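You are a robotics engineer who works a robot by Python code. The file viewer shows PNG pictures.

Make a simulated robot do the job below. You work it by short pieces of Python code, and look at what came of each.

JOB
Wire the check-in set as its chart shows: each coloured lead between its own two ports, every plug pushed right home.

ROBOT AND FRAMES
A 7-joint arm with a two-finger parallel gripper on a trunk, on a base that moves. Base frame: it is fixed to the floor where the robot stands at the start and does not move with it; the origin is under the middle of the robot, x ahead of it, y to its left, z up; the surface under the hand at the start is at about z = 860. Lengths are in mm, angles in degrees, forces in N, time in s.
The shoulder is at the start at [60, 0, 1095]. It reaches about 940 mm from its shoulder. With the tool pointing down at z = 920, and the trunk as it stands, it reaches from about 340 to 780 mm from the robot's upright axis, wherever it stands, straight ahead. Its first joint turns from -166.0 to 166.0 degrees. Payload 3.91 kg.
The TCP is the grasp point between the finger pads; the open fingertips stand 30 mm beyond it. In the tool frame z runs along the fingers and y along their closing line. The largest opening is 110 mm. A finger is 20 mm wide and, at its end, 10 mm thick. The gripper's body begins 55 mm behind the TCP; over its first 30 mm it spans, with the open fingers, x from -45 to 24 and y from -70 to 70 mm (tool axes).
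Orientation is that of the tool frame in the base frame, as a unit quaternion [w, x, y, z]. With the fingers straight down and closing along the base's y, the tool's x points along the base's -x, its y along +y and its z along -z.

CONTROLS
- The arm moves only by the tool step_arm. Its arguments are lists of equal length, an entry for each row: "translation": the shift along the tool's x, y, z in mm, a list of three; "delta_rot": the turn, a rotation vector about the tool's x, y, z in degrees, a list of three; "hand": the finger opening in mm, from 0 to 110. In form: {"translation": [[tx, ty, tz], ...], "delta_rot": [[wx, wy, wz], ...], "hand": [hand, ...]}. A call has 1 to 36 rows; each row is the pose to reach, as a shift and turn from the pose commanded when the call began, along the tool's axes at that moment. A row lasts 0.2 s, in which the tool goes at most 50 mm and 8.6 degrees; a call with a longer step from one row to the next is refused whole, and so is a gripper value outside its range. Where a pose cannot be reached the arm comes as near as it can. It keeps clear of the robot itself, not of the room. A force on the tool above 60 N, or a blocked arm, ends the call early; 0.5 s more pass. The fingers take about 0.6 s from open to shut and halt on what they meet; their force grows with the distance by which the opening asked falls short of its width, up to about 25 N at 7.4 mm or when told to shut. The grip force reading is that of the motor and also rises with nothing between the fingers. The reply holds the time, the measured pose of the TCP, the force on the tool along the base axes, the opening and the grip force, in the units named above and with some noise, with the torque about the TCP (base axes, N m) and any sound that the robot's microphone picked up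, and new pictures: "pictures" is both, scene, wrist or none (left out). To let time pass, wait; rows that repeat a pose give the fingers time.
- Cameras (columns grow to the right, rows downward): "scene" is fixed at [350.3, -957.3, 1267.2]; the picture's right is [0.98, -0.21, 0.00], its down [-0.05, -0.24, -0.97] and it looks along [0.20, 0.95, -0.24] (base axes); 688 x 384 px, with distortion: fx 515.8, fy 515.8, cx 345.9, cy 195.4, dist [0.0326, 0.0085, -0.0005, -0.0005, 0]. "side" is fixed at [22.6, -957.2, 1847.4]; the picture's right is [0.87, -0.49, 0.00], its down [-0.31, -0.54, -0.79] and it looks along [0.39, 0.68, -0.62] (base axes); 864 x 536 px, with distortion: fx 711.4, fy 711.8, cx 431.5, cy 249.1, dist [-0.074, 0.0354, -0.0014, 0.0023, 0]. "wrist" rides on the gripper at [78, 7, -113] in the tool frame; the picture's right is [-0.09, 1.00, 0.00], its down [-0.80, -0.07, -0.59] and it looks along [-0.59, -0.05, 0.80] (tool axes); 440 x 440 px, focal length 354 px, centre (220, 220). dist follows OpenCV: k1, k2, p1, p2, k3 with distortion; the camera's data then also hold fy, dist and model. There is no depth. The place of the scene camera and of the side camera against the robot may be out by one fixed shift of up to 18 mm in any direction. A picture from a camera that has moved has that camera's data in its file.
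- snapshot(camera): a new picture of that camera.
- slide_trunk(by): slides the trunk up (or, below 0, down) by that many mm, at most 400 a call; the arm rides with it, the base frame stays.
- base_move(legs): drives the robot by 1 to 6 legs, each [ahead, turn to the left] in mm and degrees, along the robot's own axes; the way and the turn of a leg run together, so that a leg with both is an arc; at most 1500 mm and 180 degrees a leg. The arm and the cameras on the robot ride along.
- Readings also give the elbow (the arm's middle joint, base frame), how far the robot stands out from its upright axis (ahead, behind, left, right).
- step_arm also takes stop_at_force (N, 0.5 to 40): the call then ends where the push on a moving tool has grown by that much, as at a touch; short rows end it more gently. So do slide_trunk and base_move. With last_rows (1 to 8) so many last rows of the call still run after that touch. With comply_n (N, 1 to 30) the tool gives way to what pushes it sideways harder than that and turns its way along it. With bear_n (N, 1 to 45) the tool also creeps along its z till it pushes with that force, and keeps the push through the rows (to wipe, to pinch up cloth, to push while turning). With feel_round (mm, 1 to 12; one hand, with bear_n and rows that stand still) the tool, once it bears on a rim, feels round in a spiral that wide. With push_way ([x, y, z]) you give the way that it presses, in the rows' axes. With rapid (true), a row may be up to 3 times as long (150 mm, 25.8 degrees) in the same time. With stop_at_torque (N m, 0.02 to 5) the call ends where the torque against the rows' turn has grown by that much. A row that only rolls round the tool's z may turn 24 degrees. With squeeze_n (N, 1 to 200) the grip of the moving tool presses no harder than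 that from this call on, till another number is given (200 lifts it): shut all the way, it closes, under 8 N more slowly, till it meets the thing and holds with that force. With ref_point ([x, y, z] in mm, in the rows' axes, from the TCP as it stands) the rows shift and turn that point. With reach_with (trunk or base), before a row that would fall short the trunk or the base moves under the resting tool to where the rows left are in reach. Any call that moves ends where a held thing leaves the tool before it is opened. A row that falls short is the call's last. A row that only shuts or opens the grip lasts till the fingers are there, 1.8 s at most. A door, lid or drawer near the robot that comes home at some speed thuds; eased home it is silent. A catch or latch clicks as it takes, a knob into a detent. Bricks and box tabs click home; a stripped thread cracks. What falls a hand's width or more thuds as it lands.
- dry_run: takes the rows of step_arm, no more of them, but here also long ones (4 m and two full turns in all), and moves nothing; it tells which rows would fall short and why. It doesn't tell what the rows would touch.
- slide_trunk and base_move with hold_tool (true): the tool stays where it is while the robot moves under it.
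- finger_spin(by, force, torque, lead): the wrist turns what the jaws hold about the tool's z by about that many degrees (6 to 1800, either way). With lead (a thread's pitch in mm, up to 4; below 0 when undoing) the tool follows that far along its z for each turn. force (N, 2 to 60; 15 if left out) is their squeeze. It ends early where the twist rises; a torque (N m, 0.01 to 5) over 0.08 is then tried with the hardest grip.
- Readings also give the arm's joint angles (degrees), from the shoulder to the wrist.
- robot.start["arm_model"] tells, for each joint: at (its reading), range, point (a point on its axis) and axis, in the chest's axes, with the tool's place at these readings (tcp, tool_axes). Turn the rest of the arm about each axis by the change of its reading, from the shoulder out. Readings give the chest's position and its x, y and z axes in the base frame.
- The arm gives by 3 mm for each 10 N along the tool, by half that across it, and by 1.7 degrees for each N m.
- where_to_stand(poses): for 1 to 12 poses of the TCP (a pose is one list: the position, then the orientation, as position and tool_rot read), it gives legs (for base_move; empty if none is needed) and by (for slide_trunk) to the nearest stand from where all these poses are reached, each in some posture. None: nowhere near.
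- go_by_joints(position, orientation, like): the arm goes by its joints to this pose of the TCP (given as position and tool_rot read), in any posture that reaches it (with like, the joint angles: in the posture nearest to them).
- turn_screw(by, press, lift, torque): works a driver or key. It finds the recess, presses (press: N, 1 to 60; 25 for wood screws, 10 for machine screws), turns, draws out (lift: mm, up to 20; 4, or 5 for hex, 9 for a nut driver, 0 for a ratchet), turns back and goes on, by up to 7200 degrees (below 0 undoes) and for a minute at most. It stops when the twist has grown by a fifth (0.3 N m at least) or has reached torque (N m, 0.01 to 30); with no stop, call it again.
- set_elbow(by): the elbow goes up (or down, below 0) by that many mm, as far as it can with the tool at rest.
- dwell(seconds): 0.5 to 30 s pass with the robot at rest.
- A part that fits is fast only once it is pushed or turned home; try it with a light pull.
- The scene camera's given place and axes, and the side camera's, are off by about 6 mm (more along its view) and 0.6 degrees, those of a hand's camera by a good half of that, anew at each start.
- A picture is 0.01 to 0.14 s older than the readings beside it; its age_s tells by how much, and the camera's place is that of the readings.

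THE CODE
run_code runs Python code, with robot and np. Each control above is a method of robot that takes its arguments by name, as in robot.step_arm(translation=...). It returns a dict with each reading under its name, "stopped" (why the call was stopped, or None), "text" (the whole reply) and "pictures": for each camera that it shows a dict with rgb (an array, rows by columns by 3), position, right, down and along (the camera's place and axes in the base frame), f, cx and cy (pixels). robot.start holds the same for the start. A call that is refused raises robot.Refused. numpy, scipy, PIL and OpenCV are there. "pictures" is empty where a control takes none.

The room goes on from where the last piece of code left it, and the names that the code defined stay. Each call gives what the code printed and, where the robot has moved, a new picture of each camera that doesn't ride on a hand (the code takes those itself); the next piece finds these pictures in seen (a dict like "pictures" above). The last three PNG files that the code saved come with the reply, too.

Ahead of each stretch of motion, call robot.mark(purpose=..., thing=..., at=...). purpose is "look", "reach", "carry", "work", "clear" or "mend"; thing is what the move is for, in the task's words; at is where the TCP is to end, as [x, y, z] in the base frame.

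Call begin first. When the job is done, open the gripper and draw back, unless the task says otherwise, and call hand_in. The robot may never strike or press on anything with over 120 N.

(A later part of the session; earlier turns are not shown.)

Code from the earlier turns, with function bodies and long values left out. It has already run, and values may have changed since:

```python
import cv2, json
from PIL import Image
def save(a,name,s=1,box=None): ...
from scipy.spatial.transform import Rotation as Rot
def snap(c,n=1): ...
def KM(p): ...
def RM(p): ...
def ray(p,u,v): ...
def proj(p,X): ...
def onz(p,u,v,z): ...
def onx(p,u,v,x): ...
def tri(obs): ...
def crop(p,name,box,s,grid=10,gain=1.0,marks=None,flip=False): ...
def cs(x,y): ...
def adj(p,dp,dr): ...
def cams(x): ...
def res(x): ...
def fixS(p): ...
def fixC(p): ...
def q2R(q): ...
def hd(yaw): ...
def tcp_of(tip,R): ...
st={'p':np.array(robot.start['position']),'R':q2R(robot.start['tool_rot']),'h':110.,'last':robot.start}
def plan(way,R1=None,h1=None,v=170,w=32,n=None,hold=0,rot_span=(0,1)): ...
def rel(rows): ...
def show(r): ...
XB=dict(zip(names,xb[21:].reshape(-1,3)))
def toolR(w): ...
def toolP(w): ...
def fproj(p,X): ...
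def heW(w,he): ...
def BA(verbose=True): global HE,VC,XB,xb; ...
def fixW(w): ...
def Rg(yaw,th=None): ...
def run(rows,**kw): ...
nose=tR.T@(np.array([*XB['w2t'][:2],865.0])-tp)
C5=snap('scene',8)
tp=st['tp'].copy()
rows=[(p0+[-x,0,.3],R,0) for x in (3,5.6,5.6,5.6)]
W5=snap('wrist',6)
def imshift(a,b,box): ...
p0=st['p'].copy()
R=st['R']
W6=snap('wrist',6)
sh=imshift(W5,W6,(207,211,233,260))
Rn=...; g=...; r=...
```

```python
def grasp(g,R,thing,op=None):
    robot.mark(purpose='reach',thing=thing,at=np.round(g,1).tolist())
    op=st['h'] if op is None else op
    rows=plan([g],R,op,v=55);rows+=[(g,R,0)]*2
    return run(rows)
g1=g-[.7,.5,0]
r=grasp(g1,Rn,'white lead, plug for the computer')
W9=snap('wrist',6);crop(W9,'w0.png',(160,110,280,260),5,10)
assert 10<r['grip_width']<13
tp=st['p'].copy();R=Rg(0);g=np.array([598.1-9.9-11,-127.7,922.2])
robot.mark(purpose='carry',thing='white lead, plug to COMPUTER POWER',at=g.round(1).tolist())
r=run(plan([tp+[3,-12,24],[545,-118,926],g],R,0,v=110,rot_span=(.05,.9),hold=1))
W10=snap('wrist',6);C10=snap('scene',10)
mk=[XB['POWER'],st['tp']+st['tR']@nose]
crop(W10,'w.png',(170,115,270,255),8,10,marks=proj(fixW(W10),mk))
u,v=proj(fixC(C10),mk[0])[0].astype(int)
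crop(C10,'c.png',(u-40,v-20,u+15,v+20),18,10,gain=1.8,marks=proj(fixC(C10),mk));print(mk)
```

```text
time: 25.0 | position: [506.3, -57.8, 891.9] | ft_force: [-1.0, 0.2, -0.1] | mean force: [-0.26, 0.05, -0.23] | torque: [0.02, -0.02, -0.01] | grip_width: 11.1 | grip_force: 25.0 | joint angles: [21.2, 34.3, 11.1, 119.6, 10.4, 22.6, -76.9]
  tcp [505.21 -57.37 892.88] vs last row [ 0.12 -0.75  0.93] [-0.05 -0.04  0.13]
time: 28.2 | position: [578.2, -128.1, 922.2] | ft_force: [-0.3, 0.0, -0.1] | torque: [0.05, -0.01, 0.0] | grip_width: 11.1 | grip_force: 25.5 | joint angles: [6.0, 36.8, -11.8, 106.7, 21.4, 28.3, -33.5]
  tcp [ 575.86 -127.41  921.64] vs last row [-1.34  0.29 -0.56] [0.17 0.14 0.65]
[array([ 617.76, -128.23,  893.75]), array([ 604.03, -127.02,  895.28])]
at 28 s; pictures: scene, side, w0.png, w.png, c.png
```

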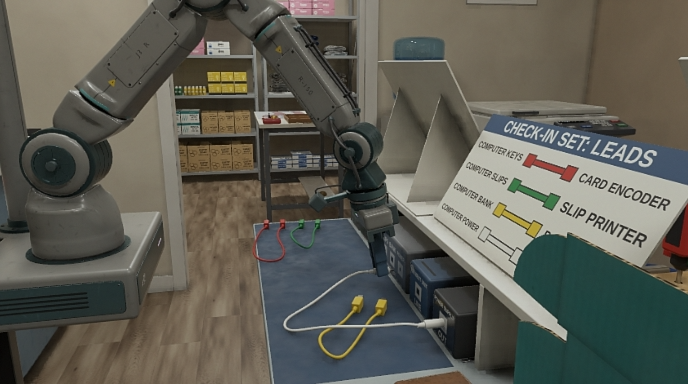

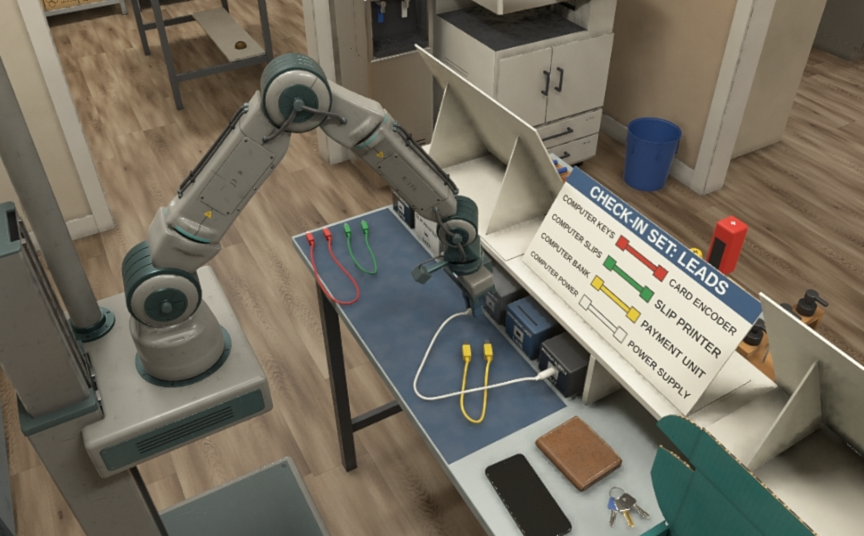

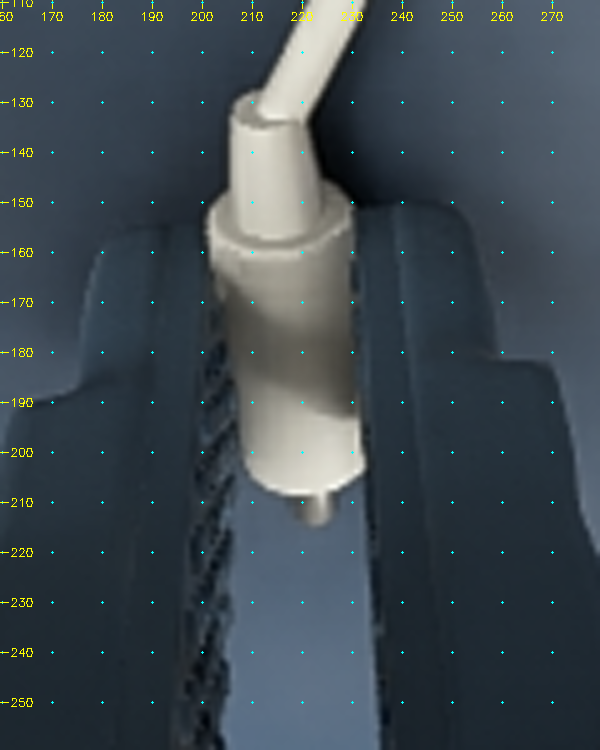

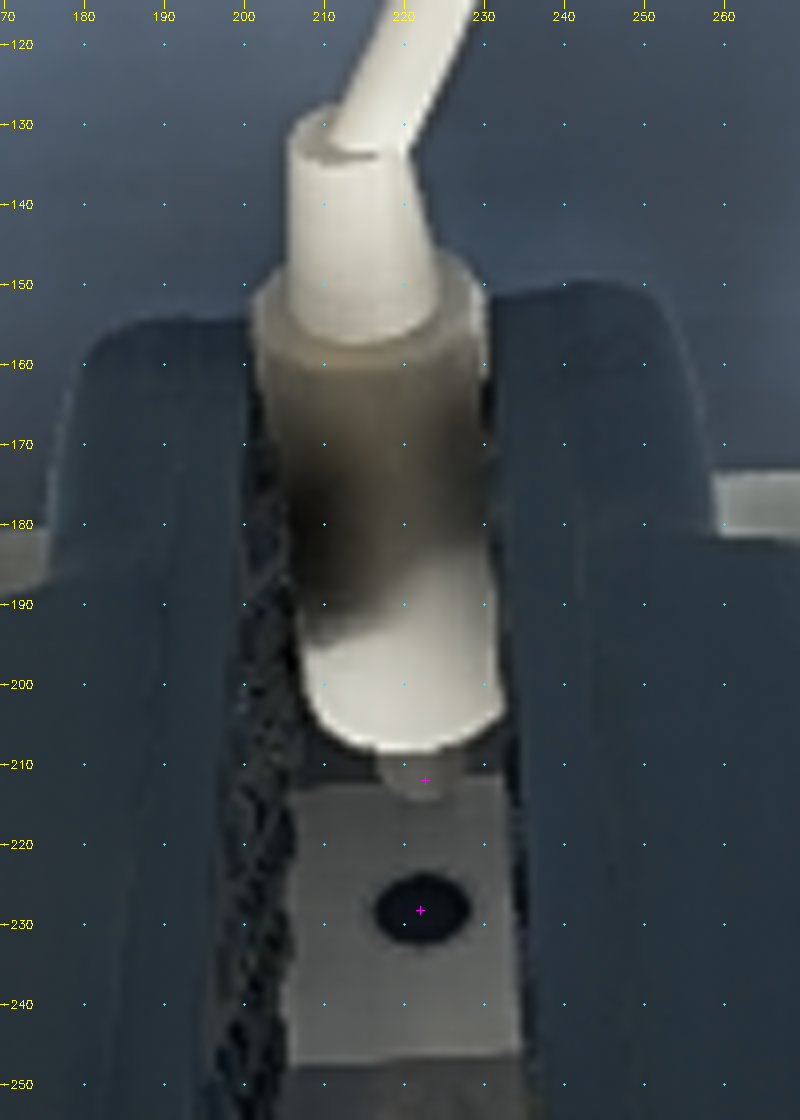

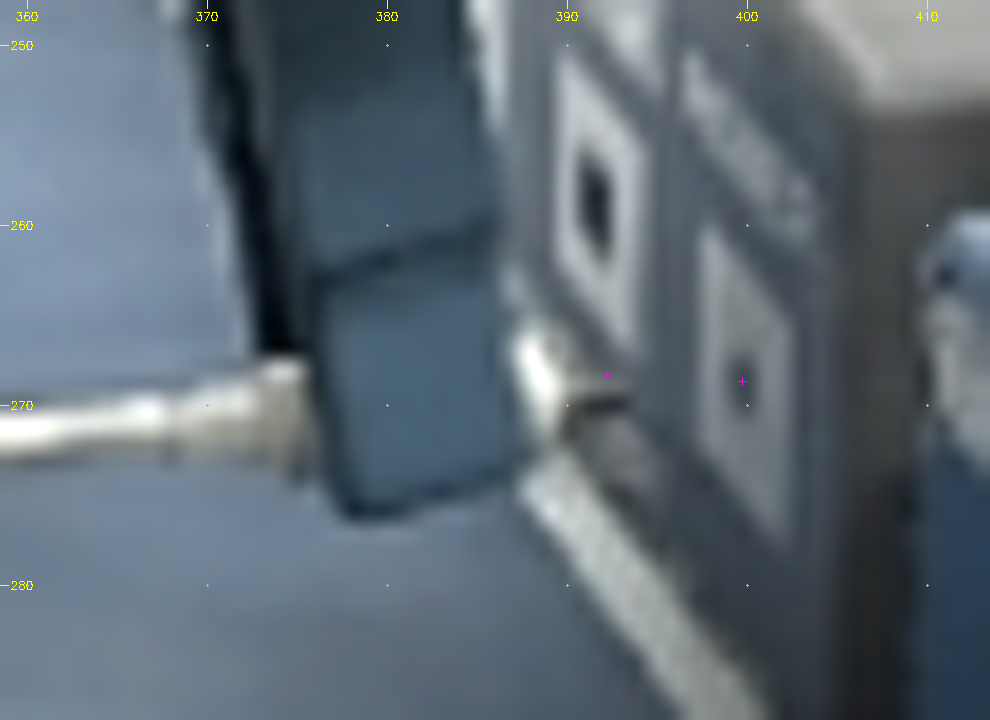

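```python
def offs(Wp,Cp,nw,nc,hw,hc):
    Wf,Cf=fixW(Wp),fixC(Cp)
    n,e1=tri([(Wf,*nw),(Cf,*nc)]);h,e2=tri([(Wf,*hw),(Cf,*hc)])
    n2=onz(Wf,*nw,n[2]);h2=onz(Wf,*hw,h[2]);print('nose',n2,e1,'port',h2,e2,'d',h2-n2,'nose in tool',toolR(Wp).T@(n2-toolP(Wp)));return h2-n2
def look2(port,tag=''):
    w=snap('wrist',6);c=snap('scene',8);crop(w,'w%s.png'%tag,(160,110,280,260),6,10)
    u,v=proj(fixC(c),port)[0].astype(int);crop(c,'c%s.png'%tag,(u-40,v-20,u+15,v+20),14,10,gain=1.8);return w,c
def feed(d,thing,R1=None,depth=4.5,f=6):
    p0=st['p'].copy();R=st['R'] if R1 is None else R1;at=p0+d;t0=st['tp'].copy()
    robot.mark(purpose='work',thing=thing,at=(at+[10,0,0]).round(1).tolist())
    rows=plan([at-[4,0,0]],R,0,n=3)+[(at+[x,0,0],R,0) for x in np.linspace(-2.5,depth,int(round((depth+2.5)/1.4))+1)]
    r=run(rows,stop_at_force=f);st['face']=t0+d
    dep=st['tp'][0]-st['face'][0];print('depth',round(dep,1),'moved',st['tp']-t0);return r,dep
def home(dist,f=18,side=(0,0)):
    p0=st['p'].copy();R=st['R']
    r=run([(p0+[x,*side],R,0) for x in np.linspace(0,dist,int(round(dist/1.3))+1)[1:]],stop_at_force=f)
    dep=st['tp'][0]-st['face'][0];print('depth',round(dep,1));return r,dep
d=offs(W10,C10,(222.1,211.6),(393.2,268.9),(222.2,228.2),(399.8,269.0))
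assert abs(d[1])<2 and abs(d[2])<2
r,dep=feed(d,'white lead, plug into COMPUTER POWER')
if dep>2.6: r,dep=home(15-dep)
W11,C11=look2(XB['POWER'])
```

```text
nose [ 605.12 -127.3   893.84] [0.3, 0.3] port [ 618.22 -128.18  893.23] [0.1, 0.1] d [13.1  -0.87 -0.61] nose in tool [-23.49  -0.3   32.82]
time: 31.0 | position: [593.1, -129.5, 922.8] | ft_force: [-1.1, -1.4, 0.0] | torque: [-0.01, 0.02, -0.02] | grip_width: 11.1 | grip_force: 24.8 | joint angles: [5.3, 38.4, -12.4, 103.2, 20.8, 30.5, -32.0] | stopped in row 9: the force on the tool changed by as much as was asked; the commanded pose now lies on the row's line, as far along as the tool got
  tcp [ 591.15 -128.33  922.95] vs last row [-3.64  0.24  1.36] [0.09 0.49 0.48]
depth 2.2 moved [15.29 -0.92  1.31]
at 31 s; pictures: scene, side, w.png, c.png
```

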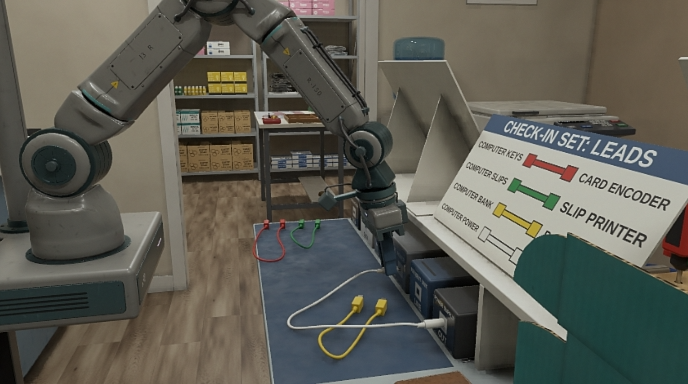

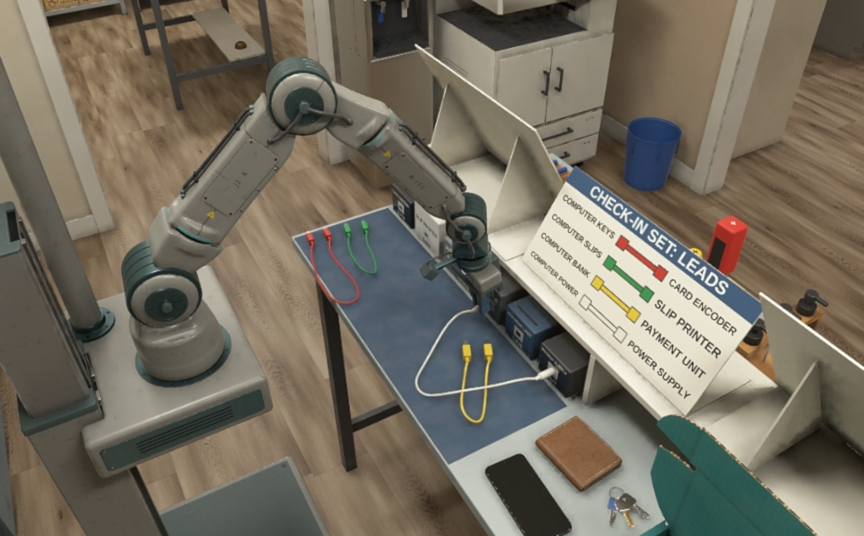

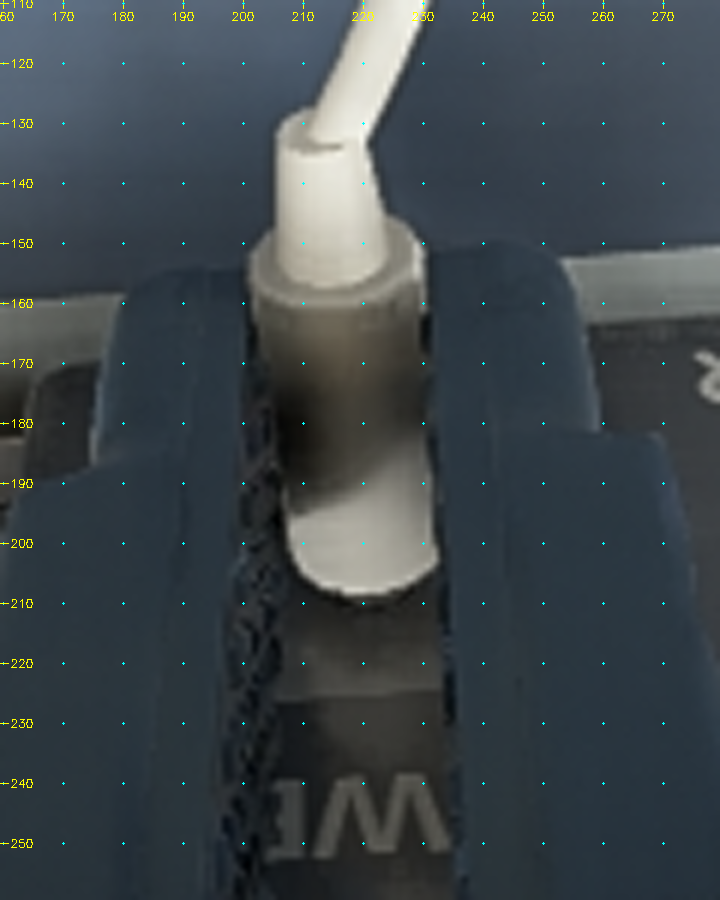

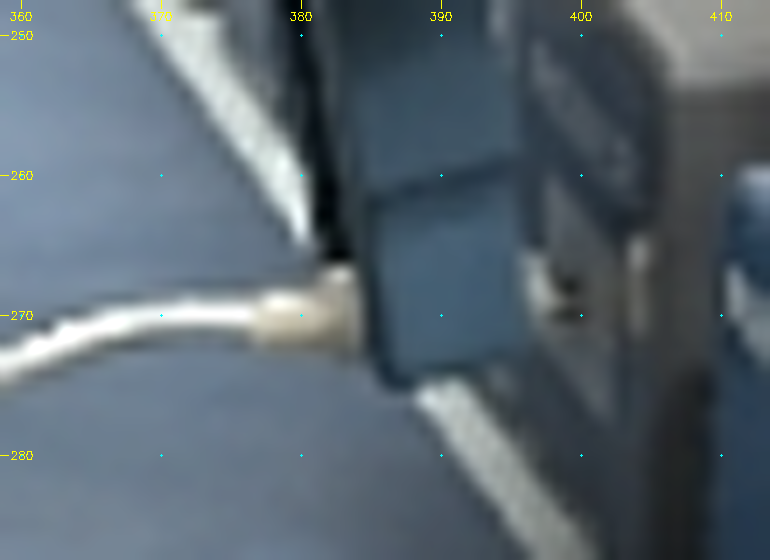

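```python
def pull(thing,target=2.5):
    r0=st['last'];fx=r0['ft_force'][0];p0=st['p'].copy();R=st['R'];a=snap('wrist',4)
    back=(target-fx)/2.05
    robot.mark(purpose='work',thing=thing,at=st['tp'].round(1).tolist())
    r=run([(p0+[-back*k,0,0],R,0) for k in(.5,1,1,1)])
    b=snap('wrist',4);sh=imshift(a,b,(207,214,233,260));print('panel shift px',sh);return r,sh
robot.mark(purpose='work',thing='white lead, plug into COMPUTER POWER',at=(st['tp']+[7,0,0]).round(1).tolist())
r,dep=home(11.5)
if 'snap' in r['text']: r,sh=pull('white lead, light pull on the plug in POWER')
W11,C11=look2(XB['POWER'])
S11=snap('side',8);crop(S11,'s.png',(400,290,570,430),7,10,marks=proj(fixS(S11),[XB['y1top'],XB['y2top']]))
```

```text
time: 33.1 | position: [598.8, -128.7, 922.5] | ft_force: [-16.7, -1.0, 1.5] | torque: [0.0, 0.32, -0.04] | grip_width: 11.1 | grip_force: 25.4 | joint angles: [4.8, 39.5, -12.8, 101.3, 20.4, 31.8, -31.1] | heard: snap
  tcp [ 597.45 -128.99  922.07] vs last row [-5.2  -0.65 -0.88] [-0.01  0.46 -0.14]
depth 8.5
time: 33.9 | position: [598.4, -128.6, 922.1] | ft_force: [3.2, -1.6, -3.3] | mean force: [2.97, -1.85, -2.69] | torque: [-0.08, 0.0, -0.05] | grip_width: 11.1 | grip_force: 24.6 | joint angles: [5.3, 38.7, -12.2, 102.8, 20.8, 30.0, -31.8]
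  tcp [ 597.26 -127.82  921.99] vs last row [ 3.97  0.51 -0.96] [-0.13 -0.6  -0.04]
panel shift px [-0.11  0.42]
at 34 s; pictures: scene, side, w.png, c.png, s.png
```

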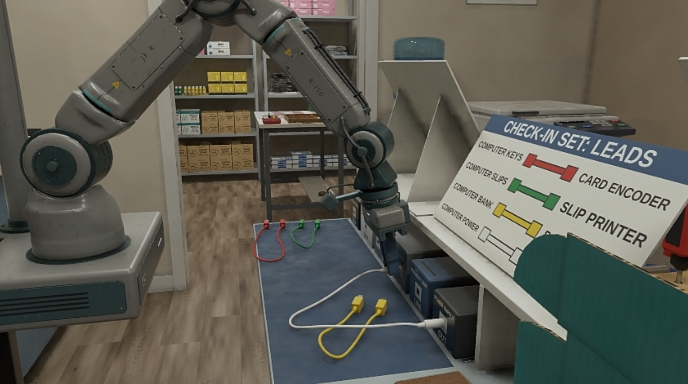

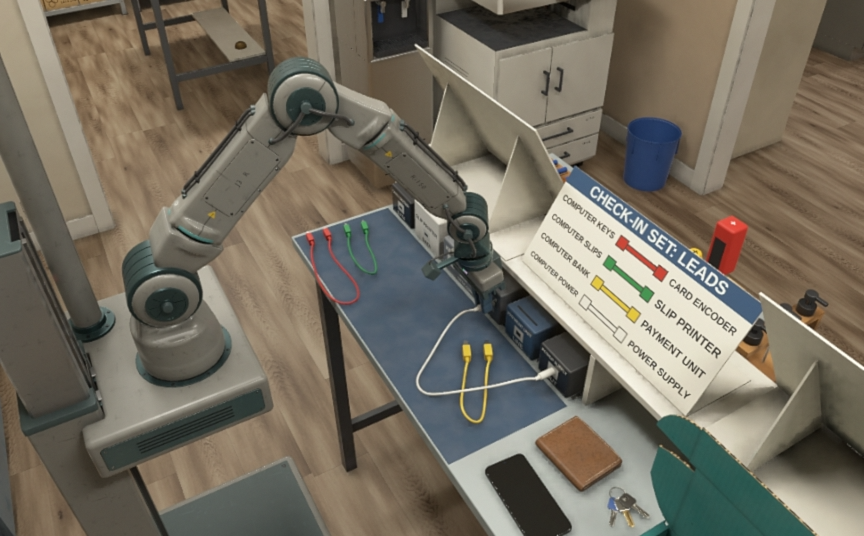

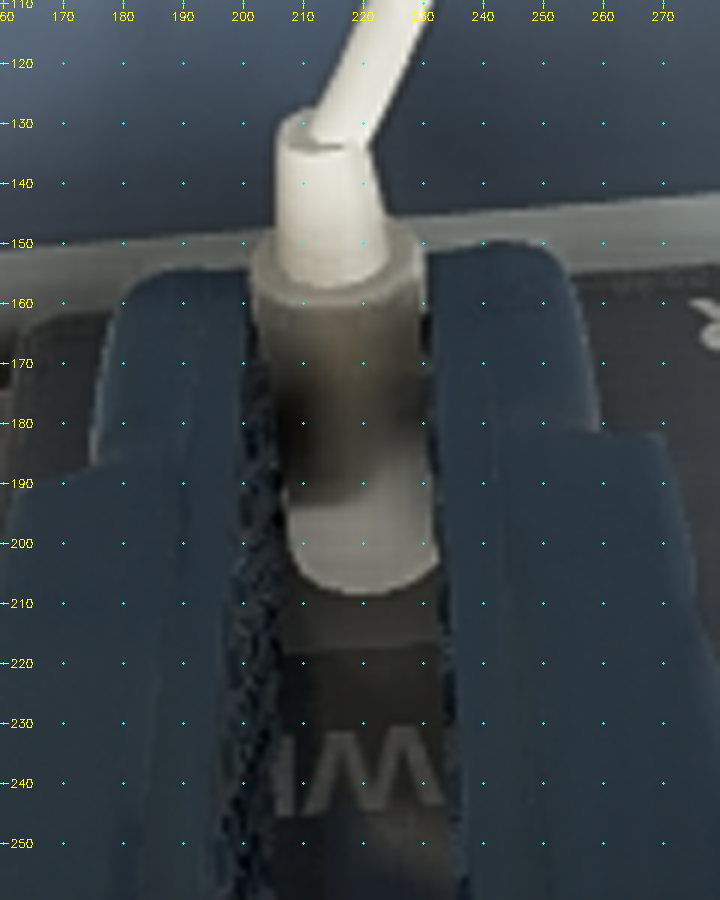

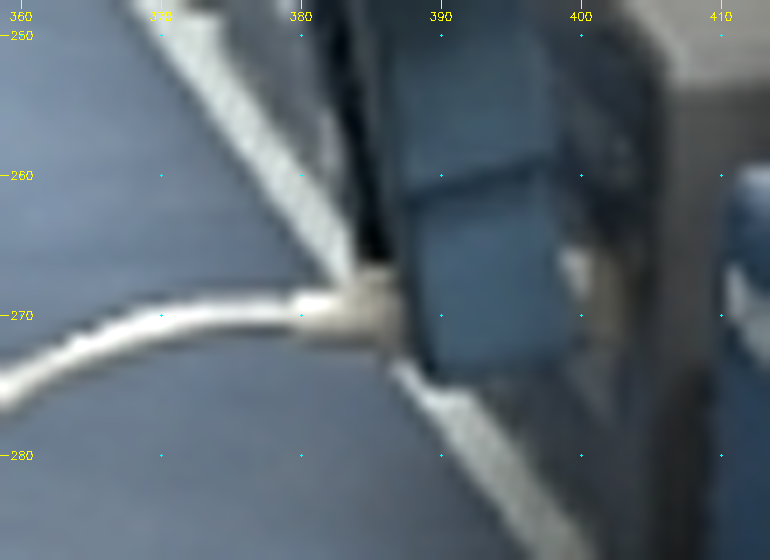

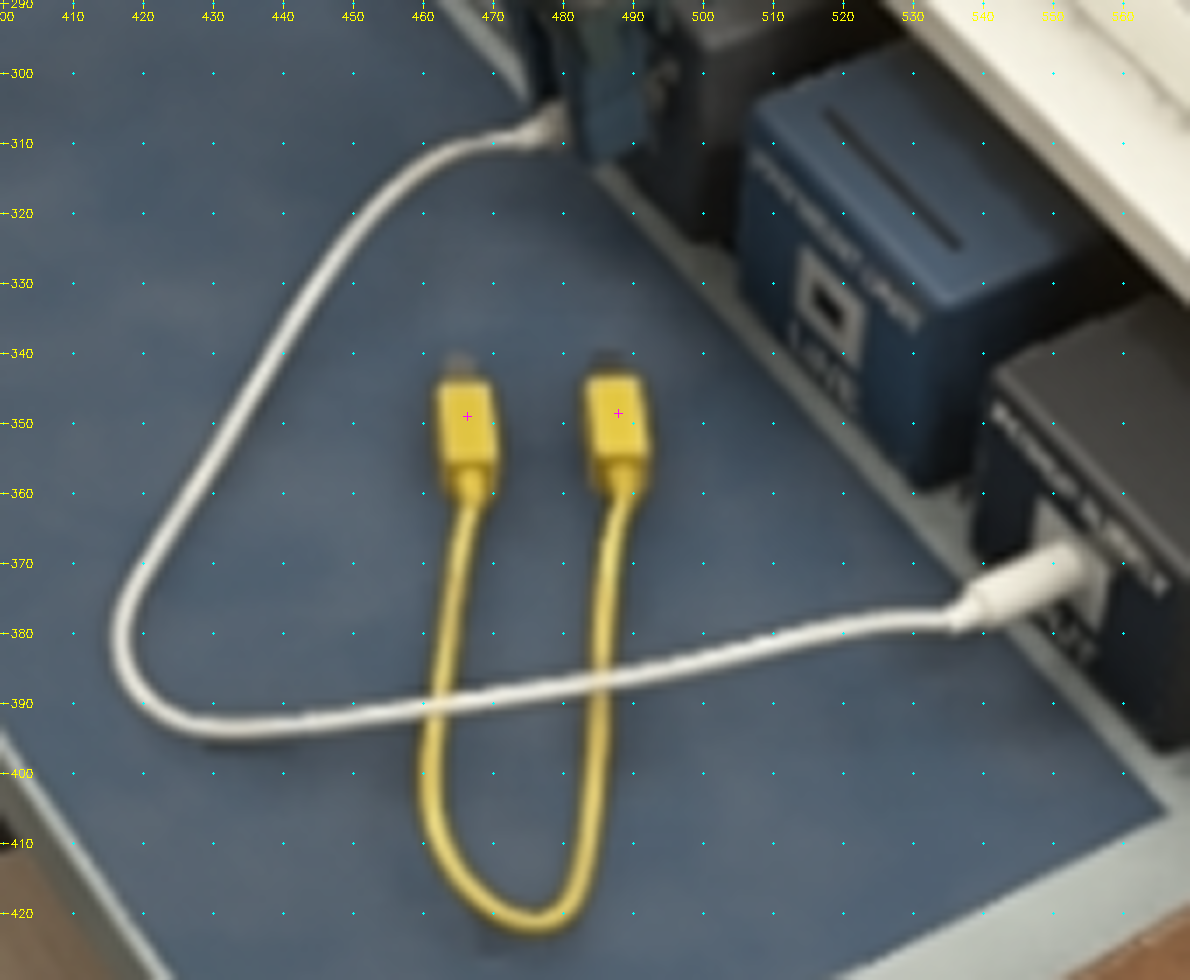

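```python
def release(thing,op=28,lift=32):
    p0=st['p'].copy()+[1,0,0];R=st['R'];up=p0-lift*R[:,2]
    robot.mark(purpose='clear',thing=thing,at=up.round(1).tolist())
    r=run([(p0,R,op-6),(p0,R,op),(p0-4*R[:,2],R,op),(p0-16*R[:,2],R,op),(up,R,op)]);return up
up=release('white lead, plug in POWER')
W12=snap('wrist',6);crop(W12,'w1.png',(0,60,440,280),3,20,marks=proj(fixW(W12),[XB[k] for k in('LINE','BANK','SLIPS')]))
Rn=Rg(63);g=tcp_of((523.5,-194.5,863.2),Rn)
robot.mark(purpose='reach',thing='yellow lead, plug for the computer',at=g.round(1).tolist())
pre=g-35*Rn[:,2]
r=run(plan([up+[-35,-25,4],pre+[4,4,10],pre],Rn,31,v=160,w=45,rot_span=(.05,.95)))
W13=snap('wrist',6);crop(W13,'w.png',(100,60,300,220),7,10,marks=proj(fixW(W13),[XB['y1top'],XB['y2top']]))
crop(W13,'w2.png',(0,0,440,300),3,20)
```

```text
time: 35.3 | position: [591.3, -127.4, 953.8] | ft_force: [-0.7, 0.4, 0.6] | torque: [-0.02, 0.03, -0.01] | grip_width: 28.0 | grip_force: 0.0 | joint angles: [4.3, 34.7, -13.5, 103.7, 19.4, 32.9, -30.6]
  tcp [ 588.46 -127.83  954.2 ] vs last row [ 0.01  0.6  -0.21] [-0.15 -0.49 -0.09]
time: 37.8 | position: [518.9, -205.3, 925.4] | ft_force: [-0.5, -0.7, -0.2] | torque: [0.01, 0.0, 0.0] | grip_width: 31.4 | grip_force: 0.1 | joint angles: [35.3, 36.7, 8.7, 105.6, 9.6, 38.2, -98.9]
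  tcp [ 518.16 -206.31  925.31] vs last row [ 0.29 -0.76 -1.7 ] [-0.07 -0.47 -0.08]
at 38 s; pictures: scene, side, w1.png, w.png, w2.png
```

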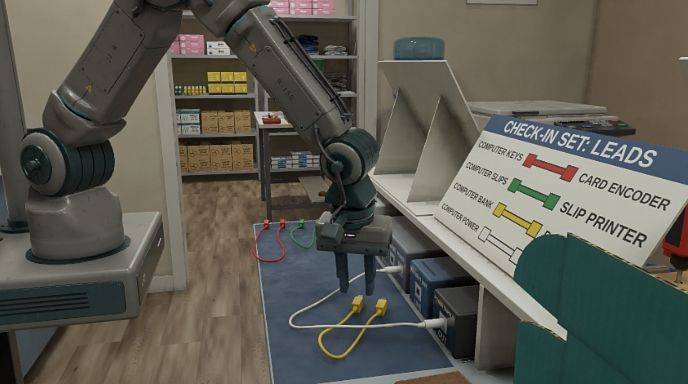

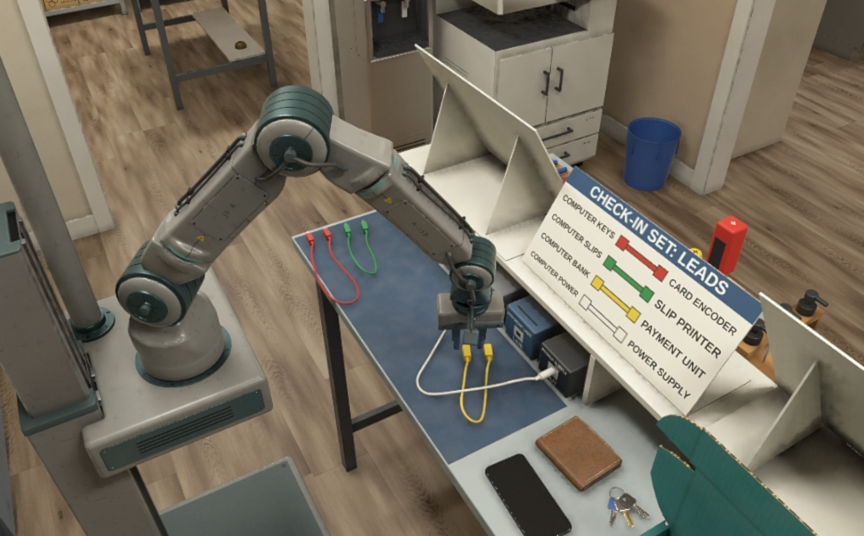

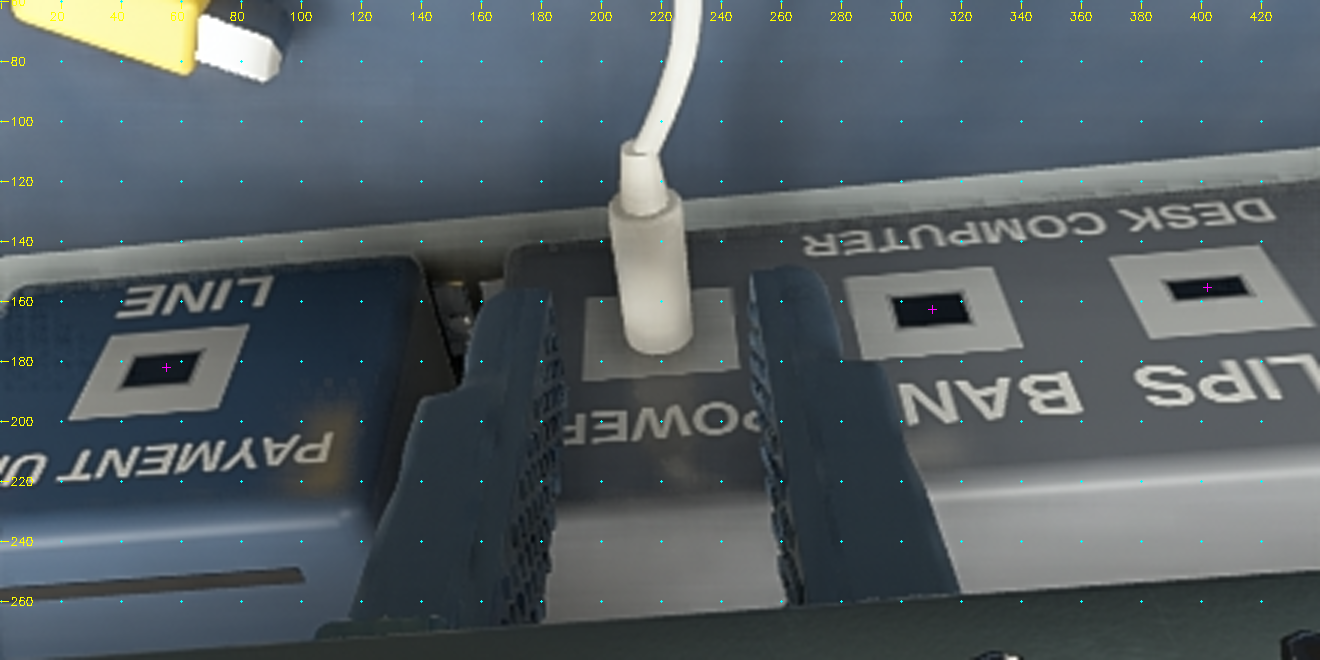

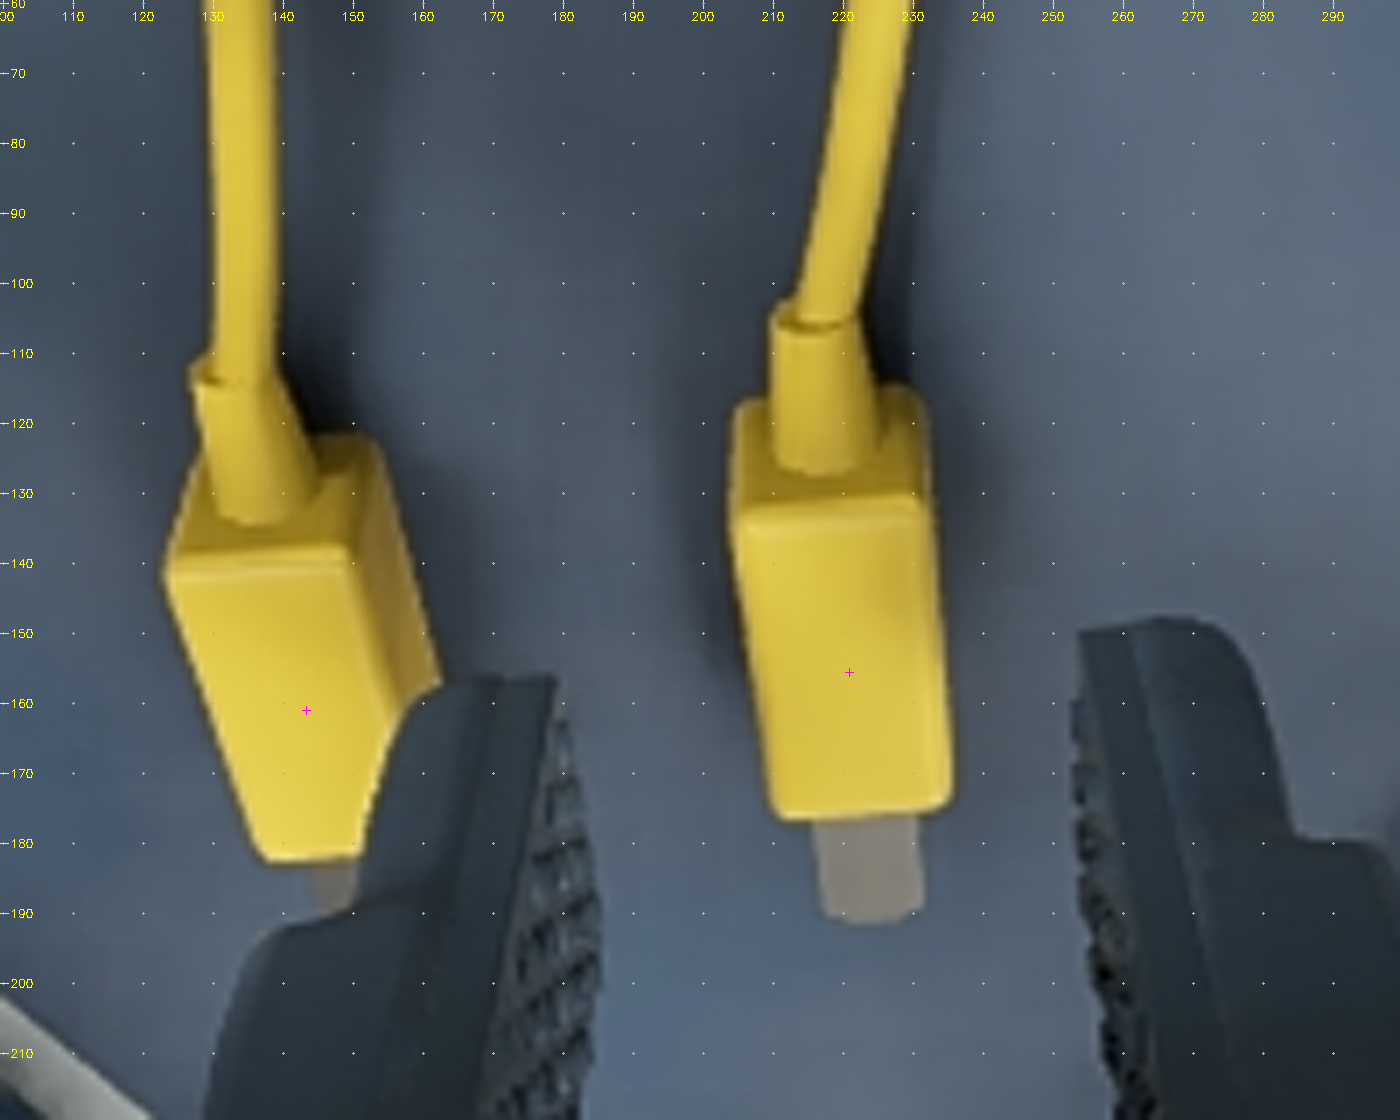

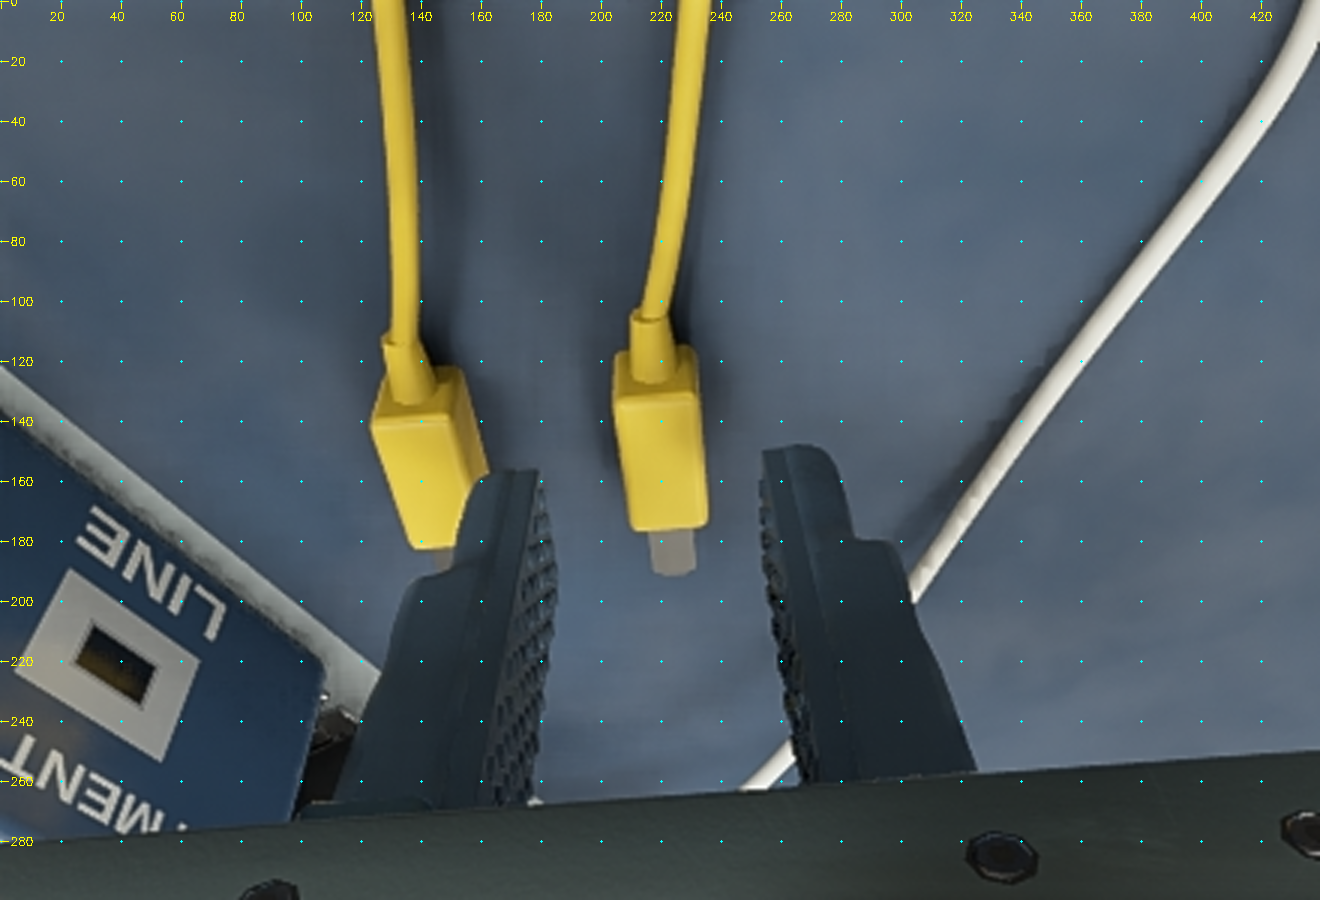

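```python
crop(W12,'a.png',(0,10,130,110),9,10)
crop(W12,'b.png',(270,130,440,190),8,10)
C13=snap('scene',16);S13=snap('side',16)
crop(C13,'c1.png',(255,212,330,235),16,10,gain=1.6);crop(S13,'c2.png',(300,215,375,250),16,10,gain=1.4);crop(C13,'c3.png',(335,288,410,320),16,10,gain=1.3)
Image.fromarray(np.vstack([np.array(Image.open(f)) for f in('c1.png','c2.png','c3.png')])).save('c.png')
import os
for f in('c1.png','c2.png','c3.png'): os.remove(f)
Wf=fixW(W13)
print('body top',[onz(Wf,*a,875.5) for a in[(204,133.5),(232.5,131),(236,174.5),(209.5,177)]])
print('body bottom rear',[onz(Wf,*a,858.5) for a in[(204.5,116.5),(231.5,114)]])
print('nose top',[onz(Wf,*a,872.5) for a in[(215.5,177),(230.7,176),(231.7,190.5),(217,191.5)]])
Wf=fixW(W12)
print('BANK',[onx(Wf,*a,618) for a in[(296.5,159),(321.5,157),(324.5,167.5),(299,169)]])
```

```text
body top [array([ 522.72, -210.74,  875.5 ]), array([ 510.61, -204.59,  875.5 ]), array([ 522.65, -180.59,  875.5 ]), array([ 535.37, -186.76,  875.5 ])]
body bottom rear [array([ 523.37, -209.72,  858.5 ]), array([ 511.03, -203.5 ,  858.5 ])]
nose top [array([ 534.05, -182.86,  872.5 ]), array([ 526.75, -178.97,  872.5 ]), array([ 531.74, -169.51,  872.5 ]), array([ 539.11, -173.38,  872.5 ])]
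BANK [array([618.  , -84.89, 889.39]), array([618.  , -70.93, 889.37]), array([618.  , -71.31, 898.63]), array([618.  , -85.03, 898.23])]
at 38 s; pictures: a.png, b.png, c.png
```

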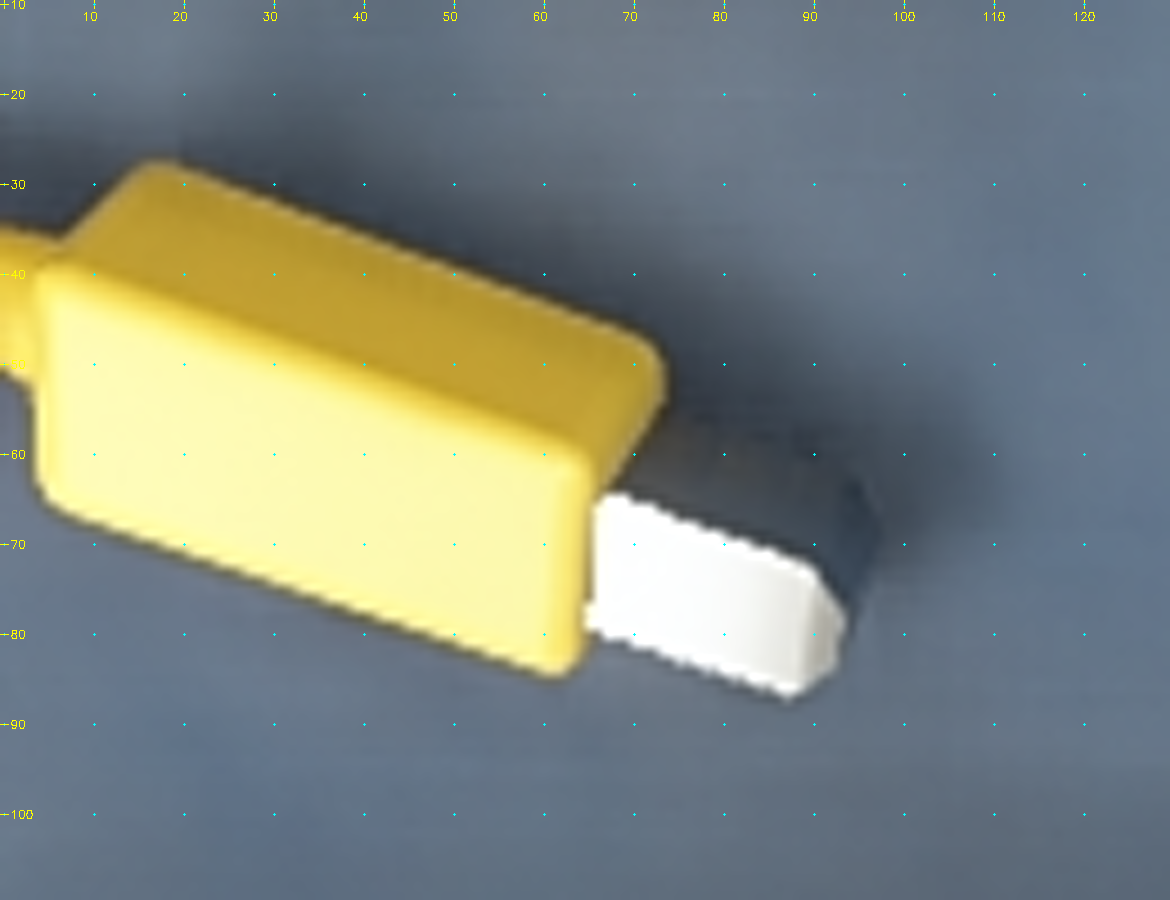

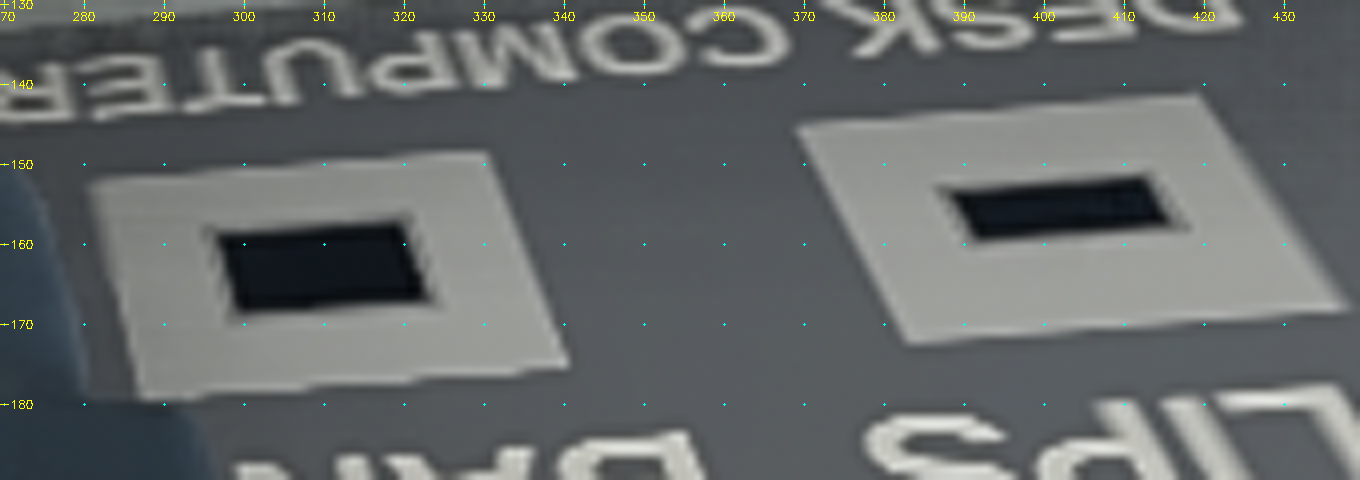

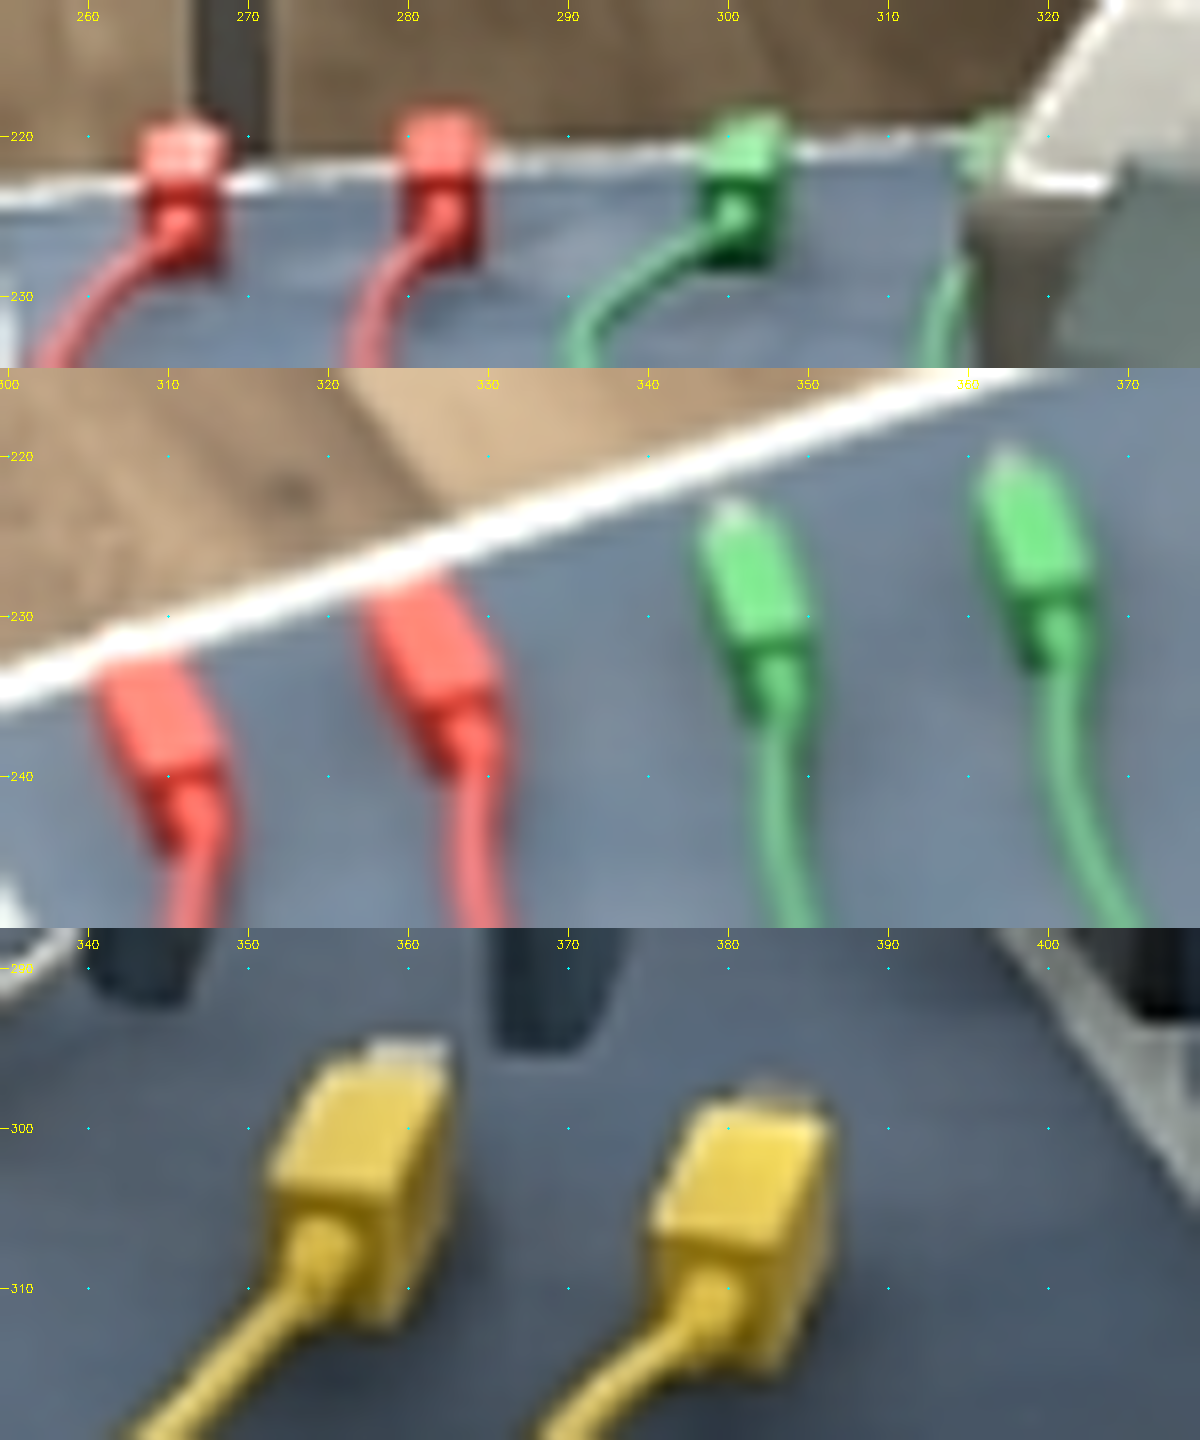

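```python
def fused(): return (st['tp']+np.array(st['last']['position'])-[1.3,-.3,0])/2
def resync(k=.8):
    e=fused()-st['p'];st['p']=st['p']+k*e
    Rm=Rot.from_matrix([st['tR'],q2R(st['last']['tool_rot'])]).mean().as_matrix()
    st['R']=Rot.from_rotvec(k*Rot.from_matrix(Rm@st['R'].T).as_rotvec()).as_matrix()@st['R']
resync()
Rn=Rg(63);g=tcp_of((523.1,-195.1,863.2),Rn)
r=grasp(g,Rn,'yellow lead, plug for the computer',30)
W14=snap('wrist',6);crop(W14,'w0.png',(160,110,280,260),5,10)
assert 11<r['grip_width']<15
tp,tR=fused(),st['tR']
nose=tR.T@(np.array([523.1,-195.1,866.7])+28*hd(63)-tp);nose[1]=0;print(nose)
R=Rg(0);port=np.array([618,-78.1,893.7]);g=port-[11,0,0]-R@nose
robot.mark(purpose='carry',thing='yellow lead, plug to COMPUTER BANK',at=g.round(1).tolist())
r=run(plan([tp+[0,8,32],[528,-130,942],[548,-85,932],g],R,0,v=110,rot_span=(.15,.9),hold=1))
W15=snap('wrist',6);C15=snap('scene',10)
mk=[port,st['tp']+st['tR']@nose]
crop(W15,'w.png',(170,125,270,265),8,10,marks=proj(fixW(W15),mk))
u,v=proj(fixC(C15),mk[0])[0].astype(int)
crop(C15,'c.png',(u-40,v-20,u+15,v+20),18,10,gain=1.8,marks=proj(fixC(C15),mk));print(mk)
```

```text
time: 39.7 | position: [523.5, -199.8, 893.2] | ft_force: [-0.2, 0.9, -0.6] | mean force: [-0.13, -0.04, 0.32] | torque: [0.05, 0.0, -0.01] | grip_width: 13.1 | grip_force: 25.0 | joint angles: [34.4, 40.6, 8.7, 105.3, 9.4, 35.0, -98.3]
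  tcp [ 522.28 -200.8   892.49] vs last row [ 1.78 -0.6  -0.16] [-0.01  0.1  -0.19]
[-27.32   0.    31.92]
time: 43.6 | position: [576.5, -78.1, 918.2] | ft_force: [-0.1, -0.4, -0.2] | torque: [-0.01, 0.04, -0.01] | grip_width: 13.0 | grip_force: 24.9 | joint angles: [-1.0, 35.9, -13.2, 109.4, 21.7, 26.2, -27.6]
  tcp [574.09 -78.37 919.47] vs last row [ 0.   -0.27 -0.35] [ 0.05  0.19 -0.15]
[array([618. , -78.1, 893.7]), array([606.92, -78.43, 893.24])]
at 44 s; pictures: scene, side, w0.png, w.png, c.png
```

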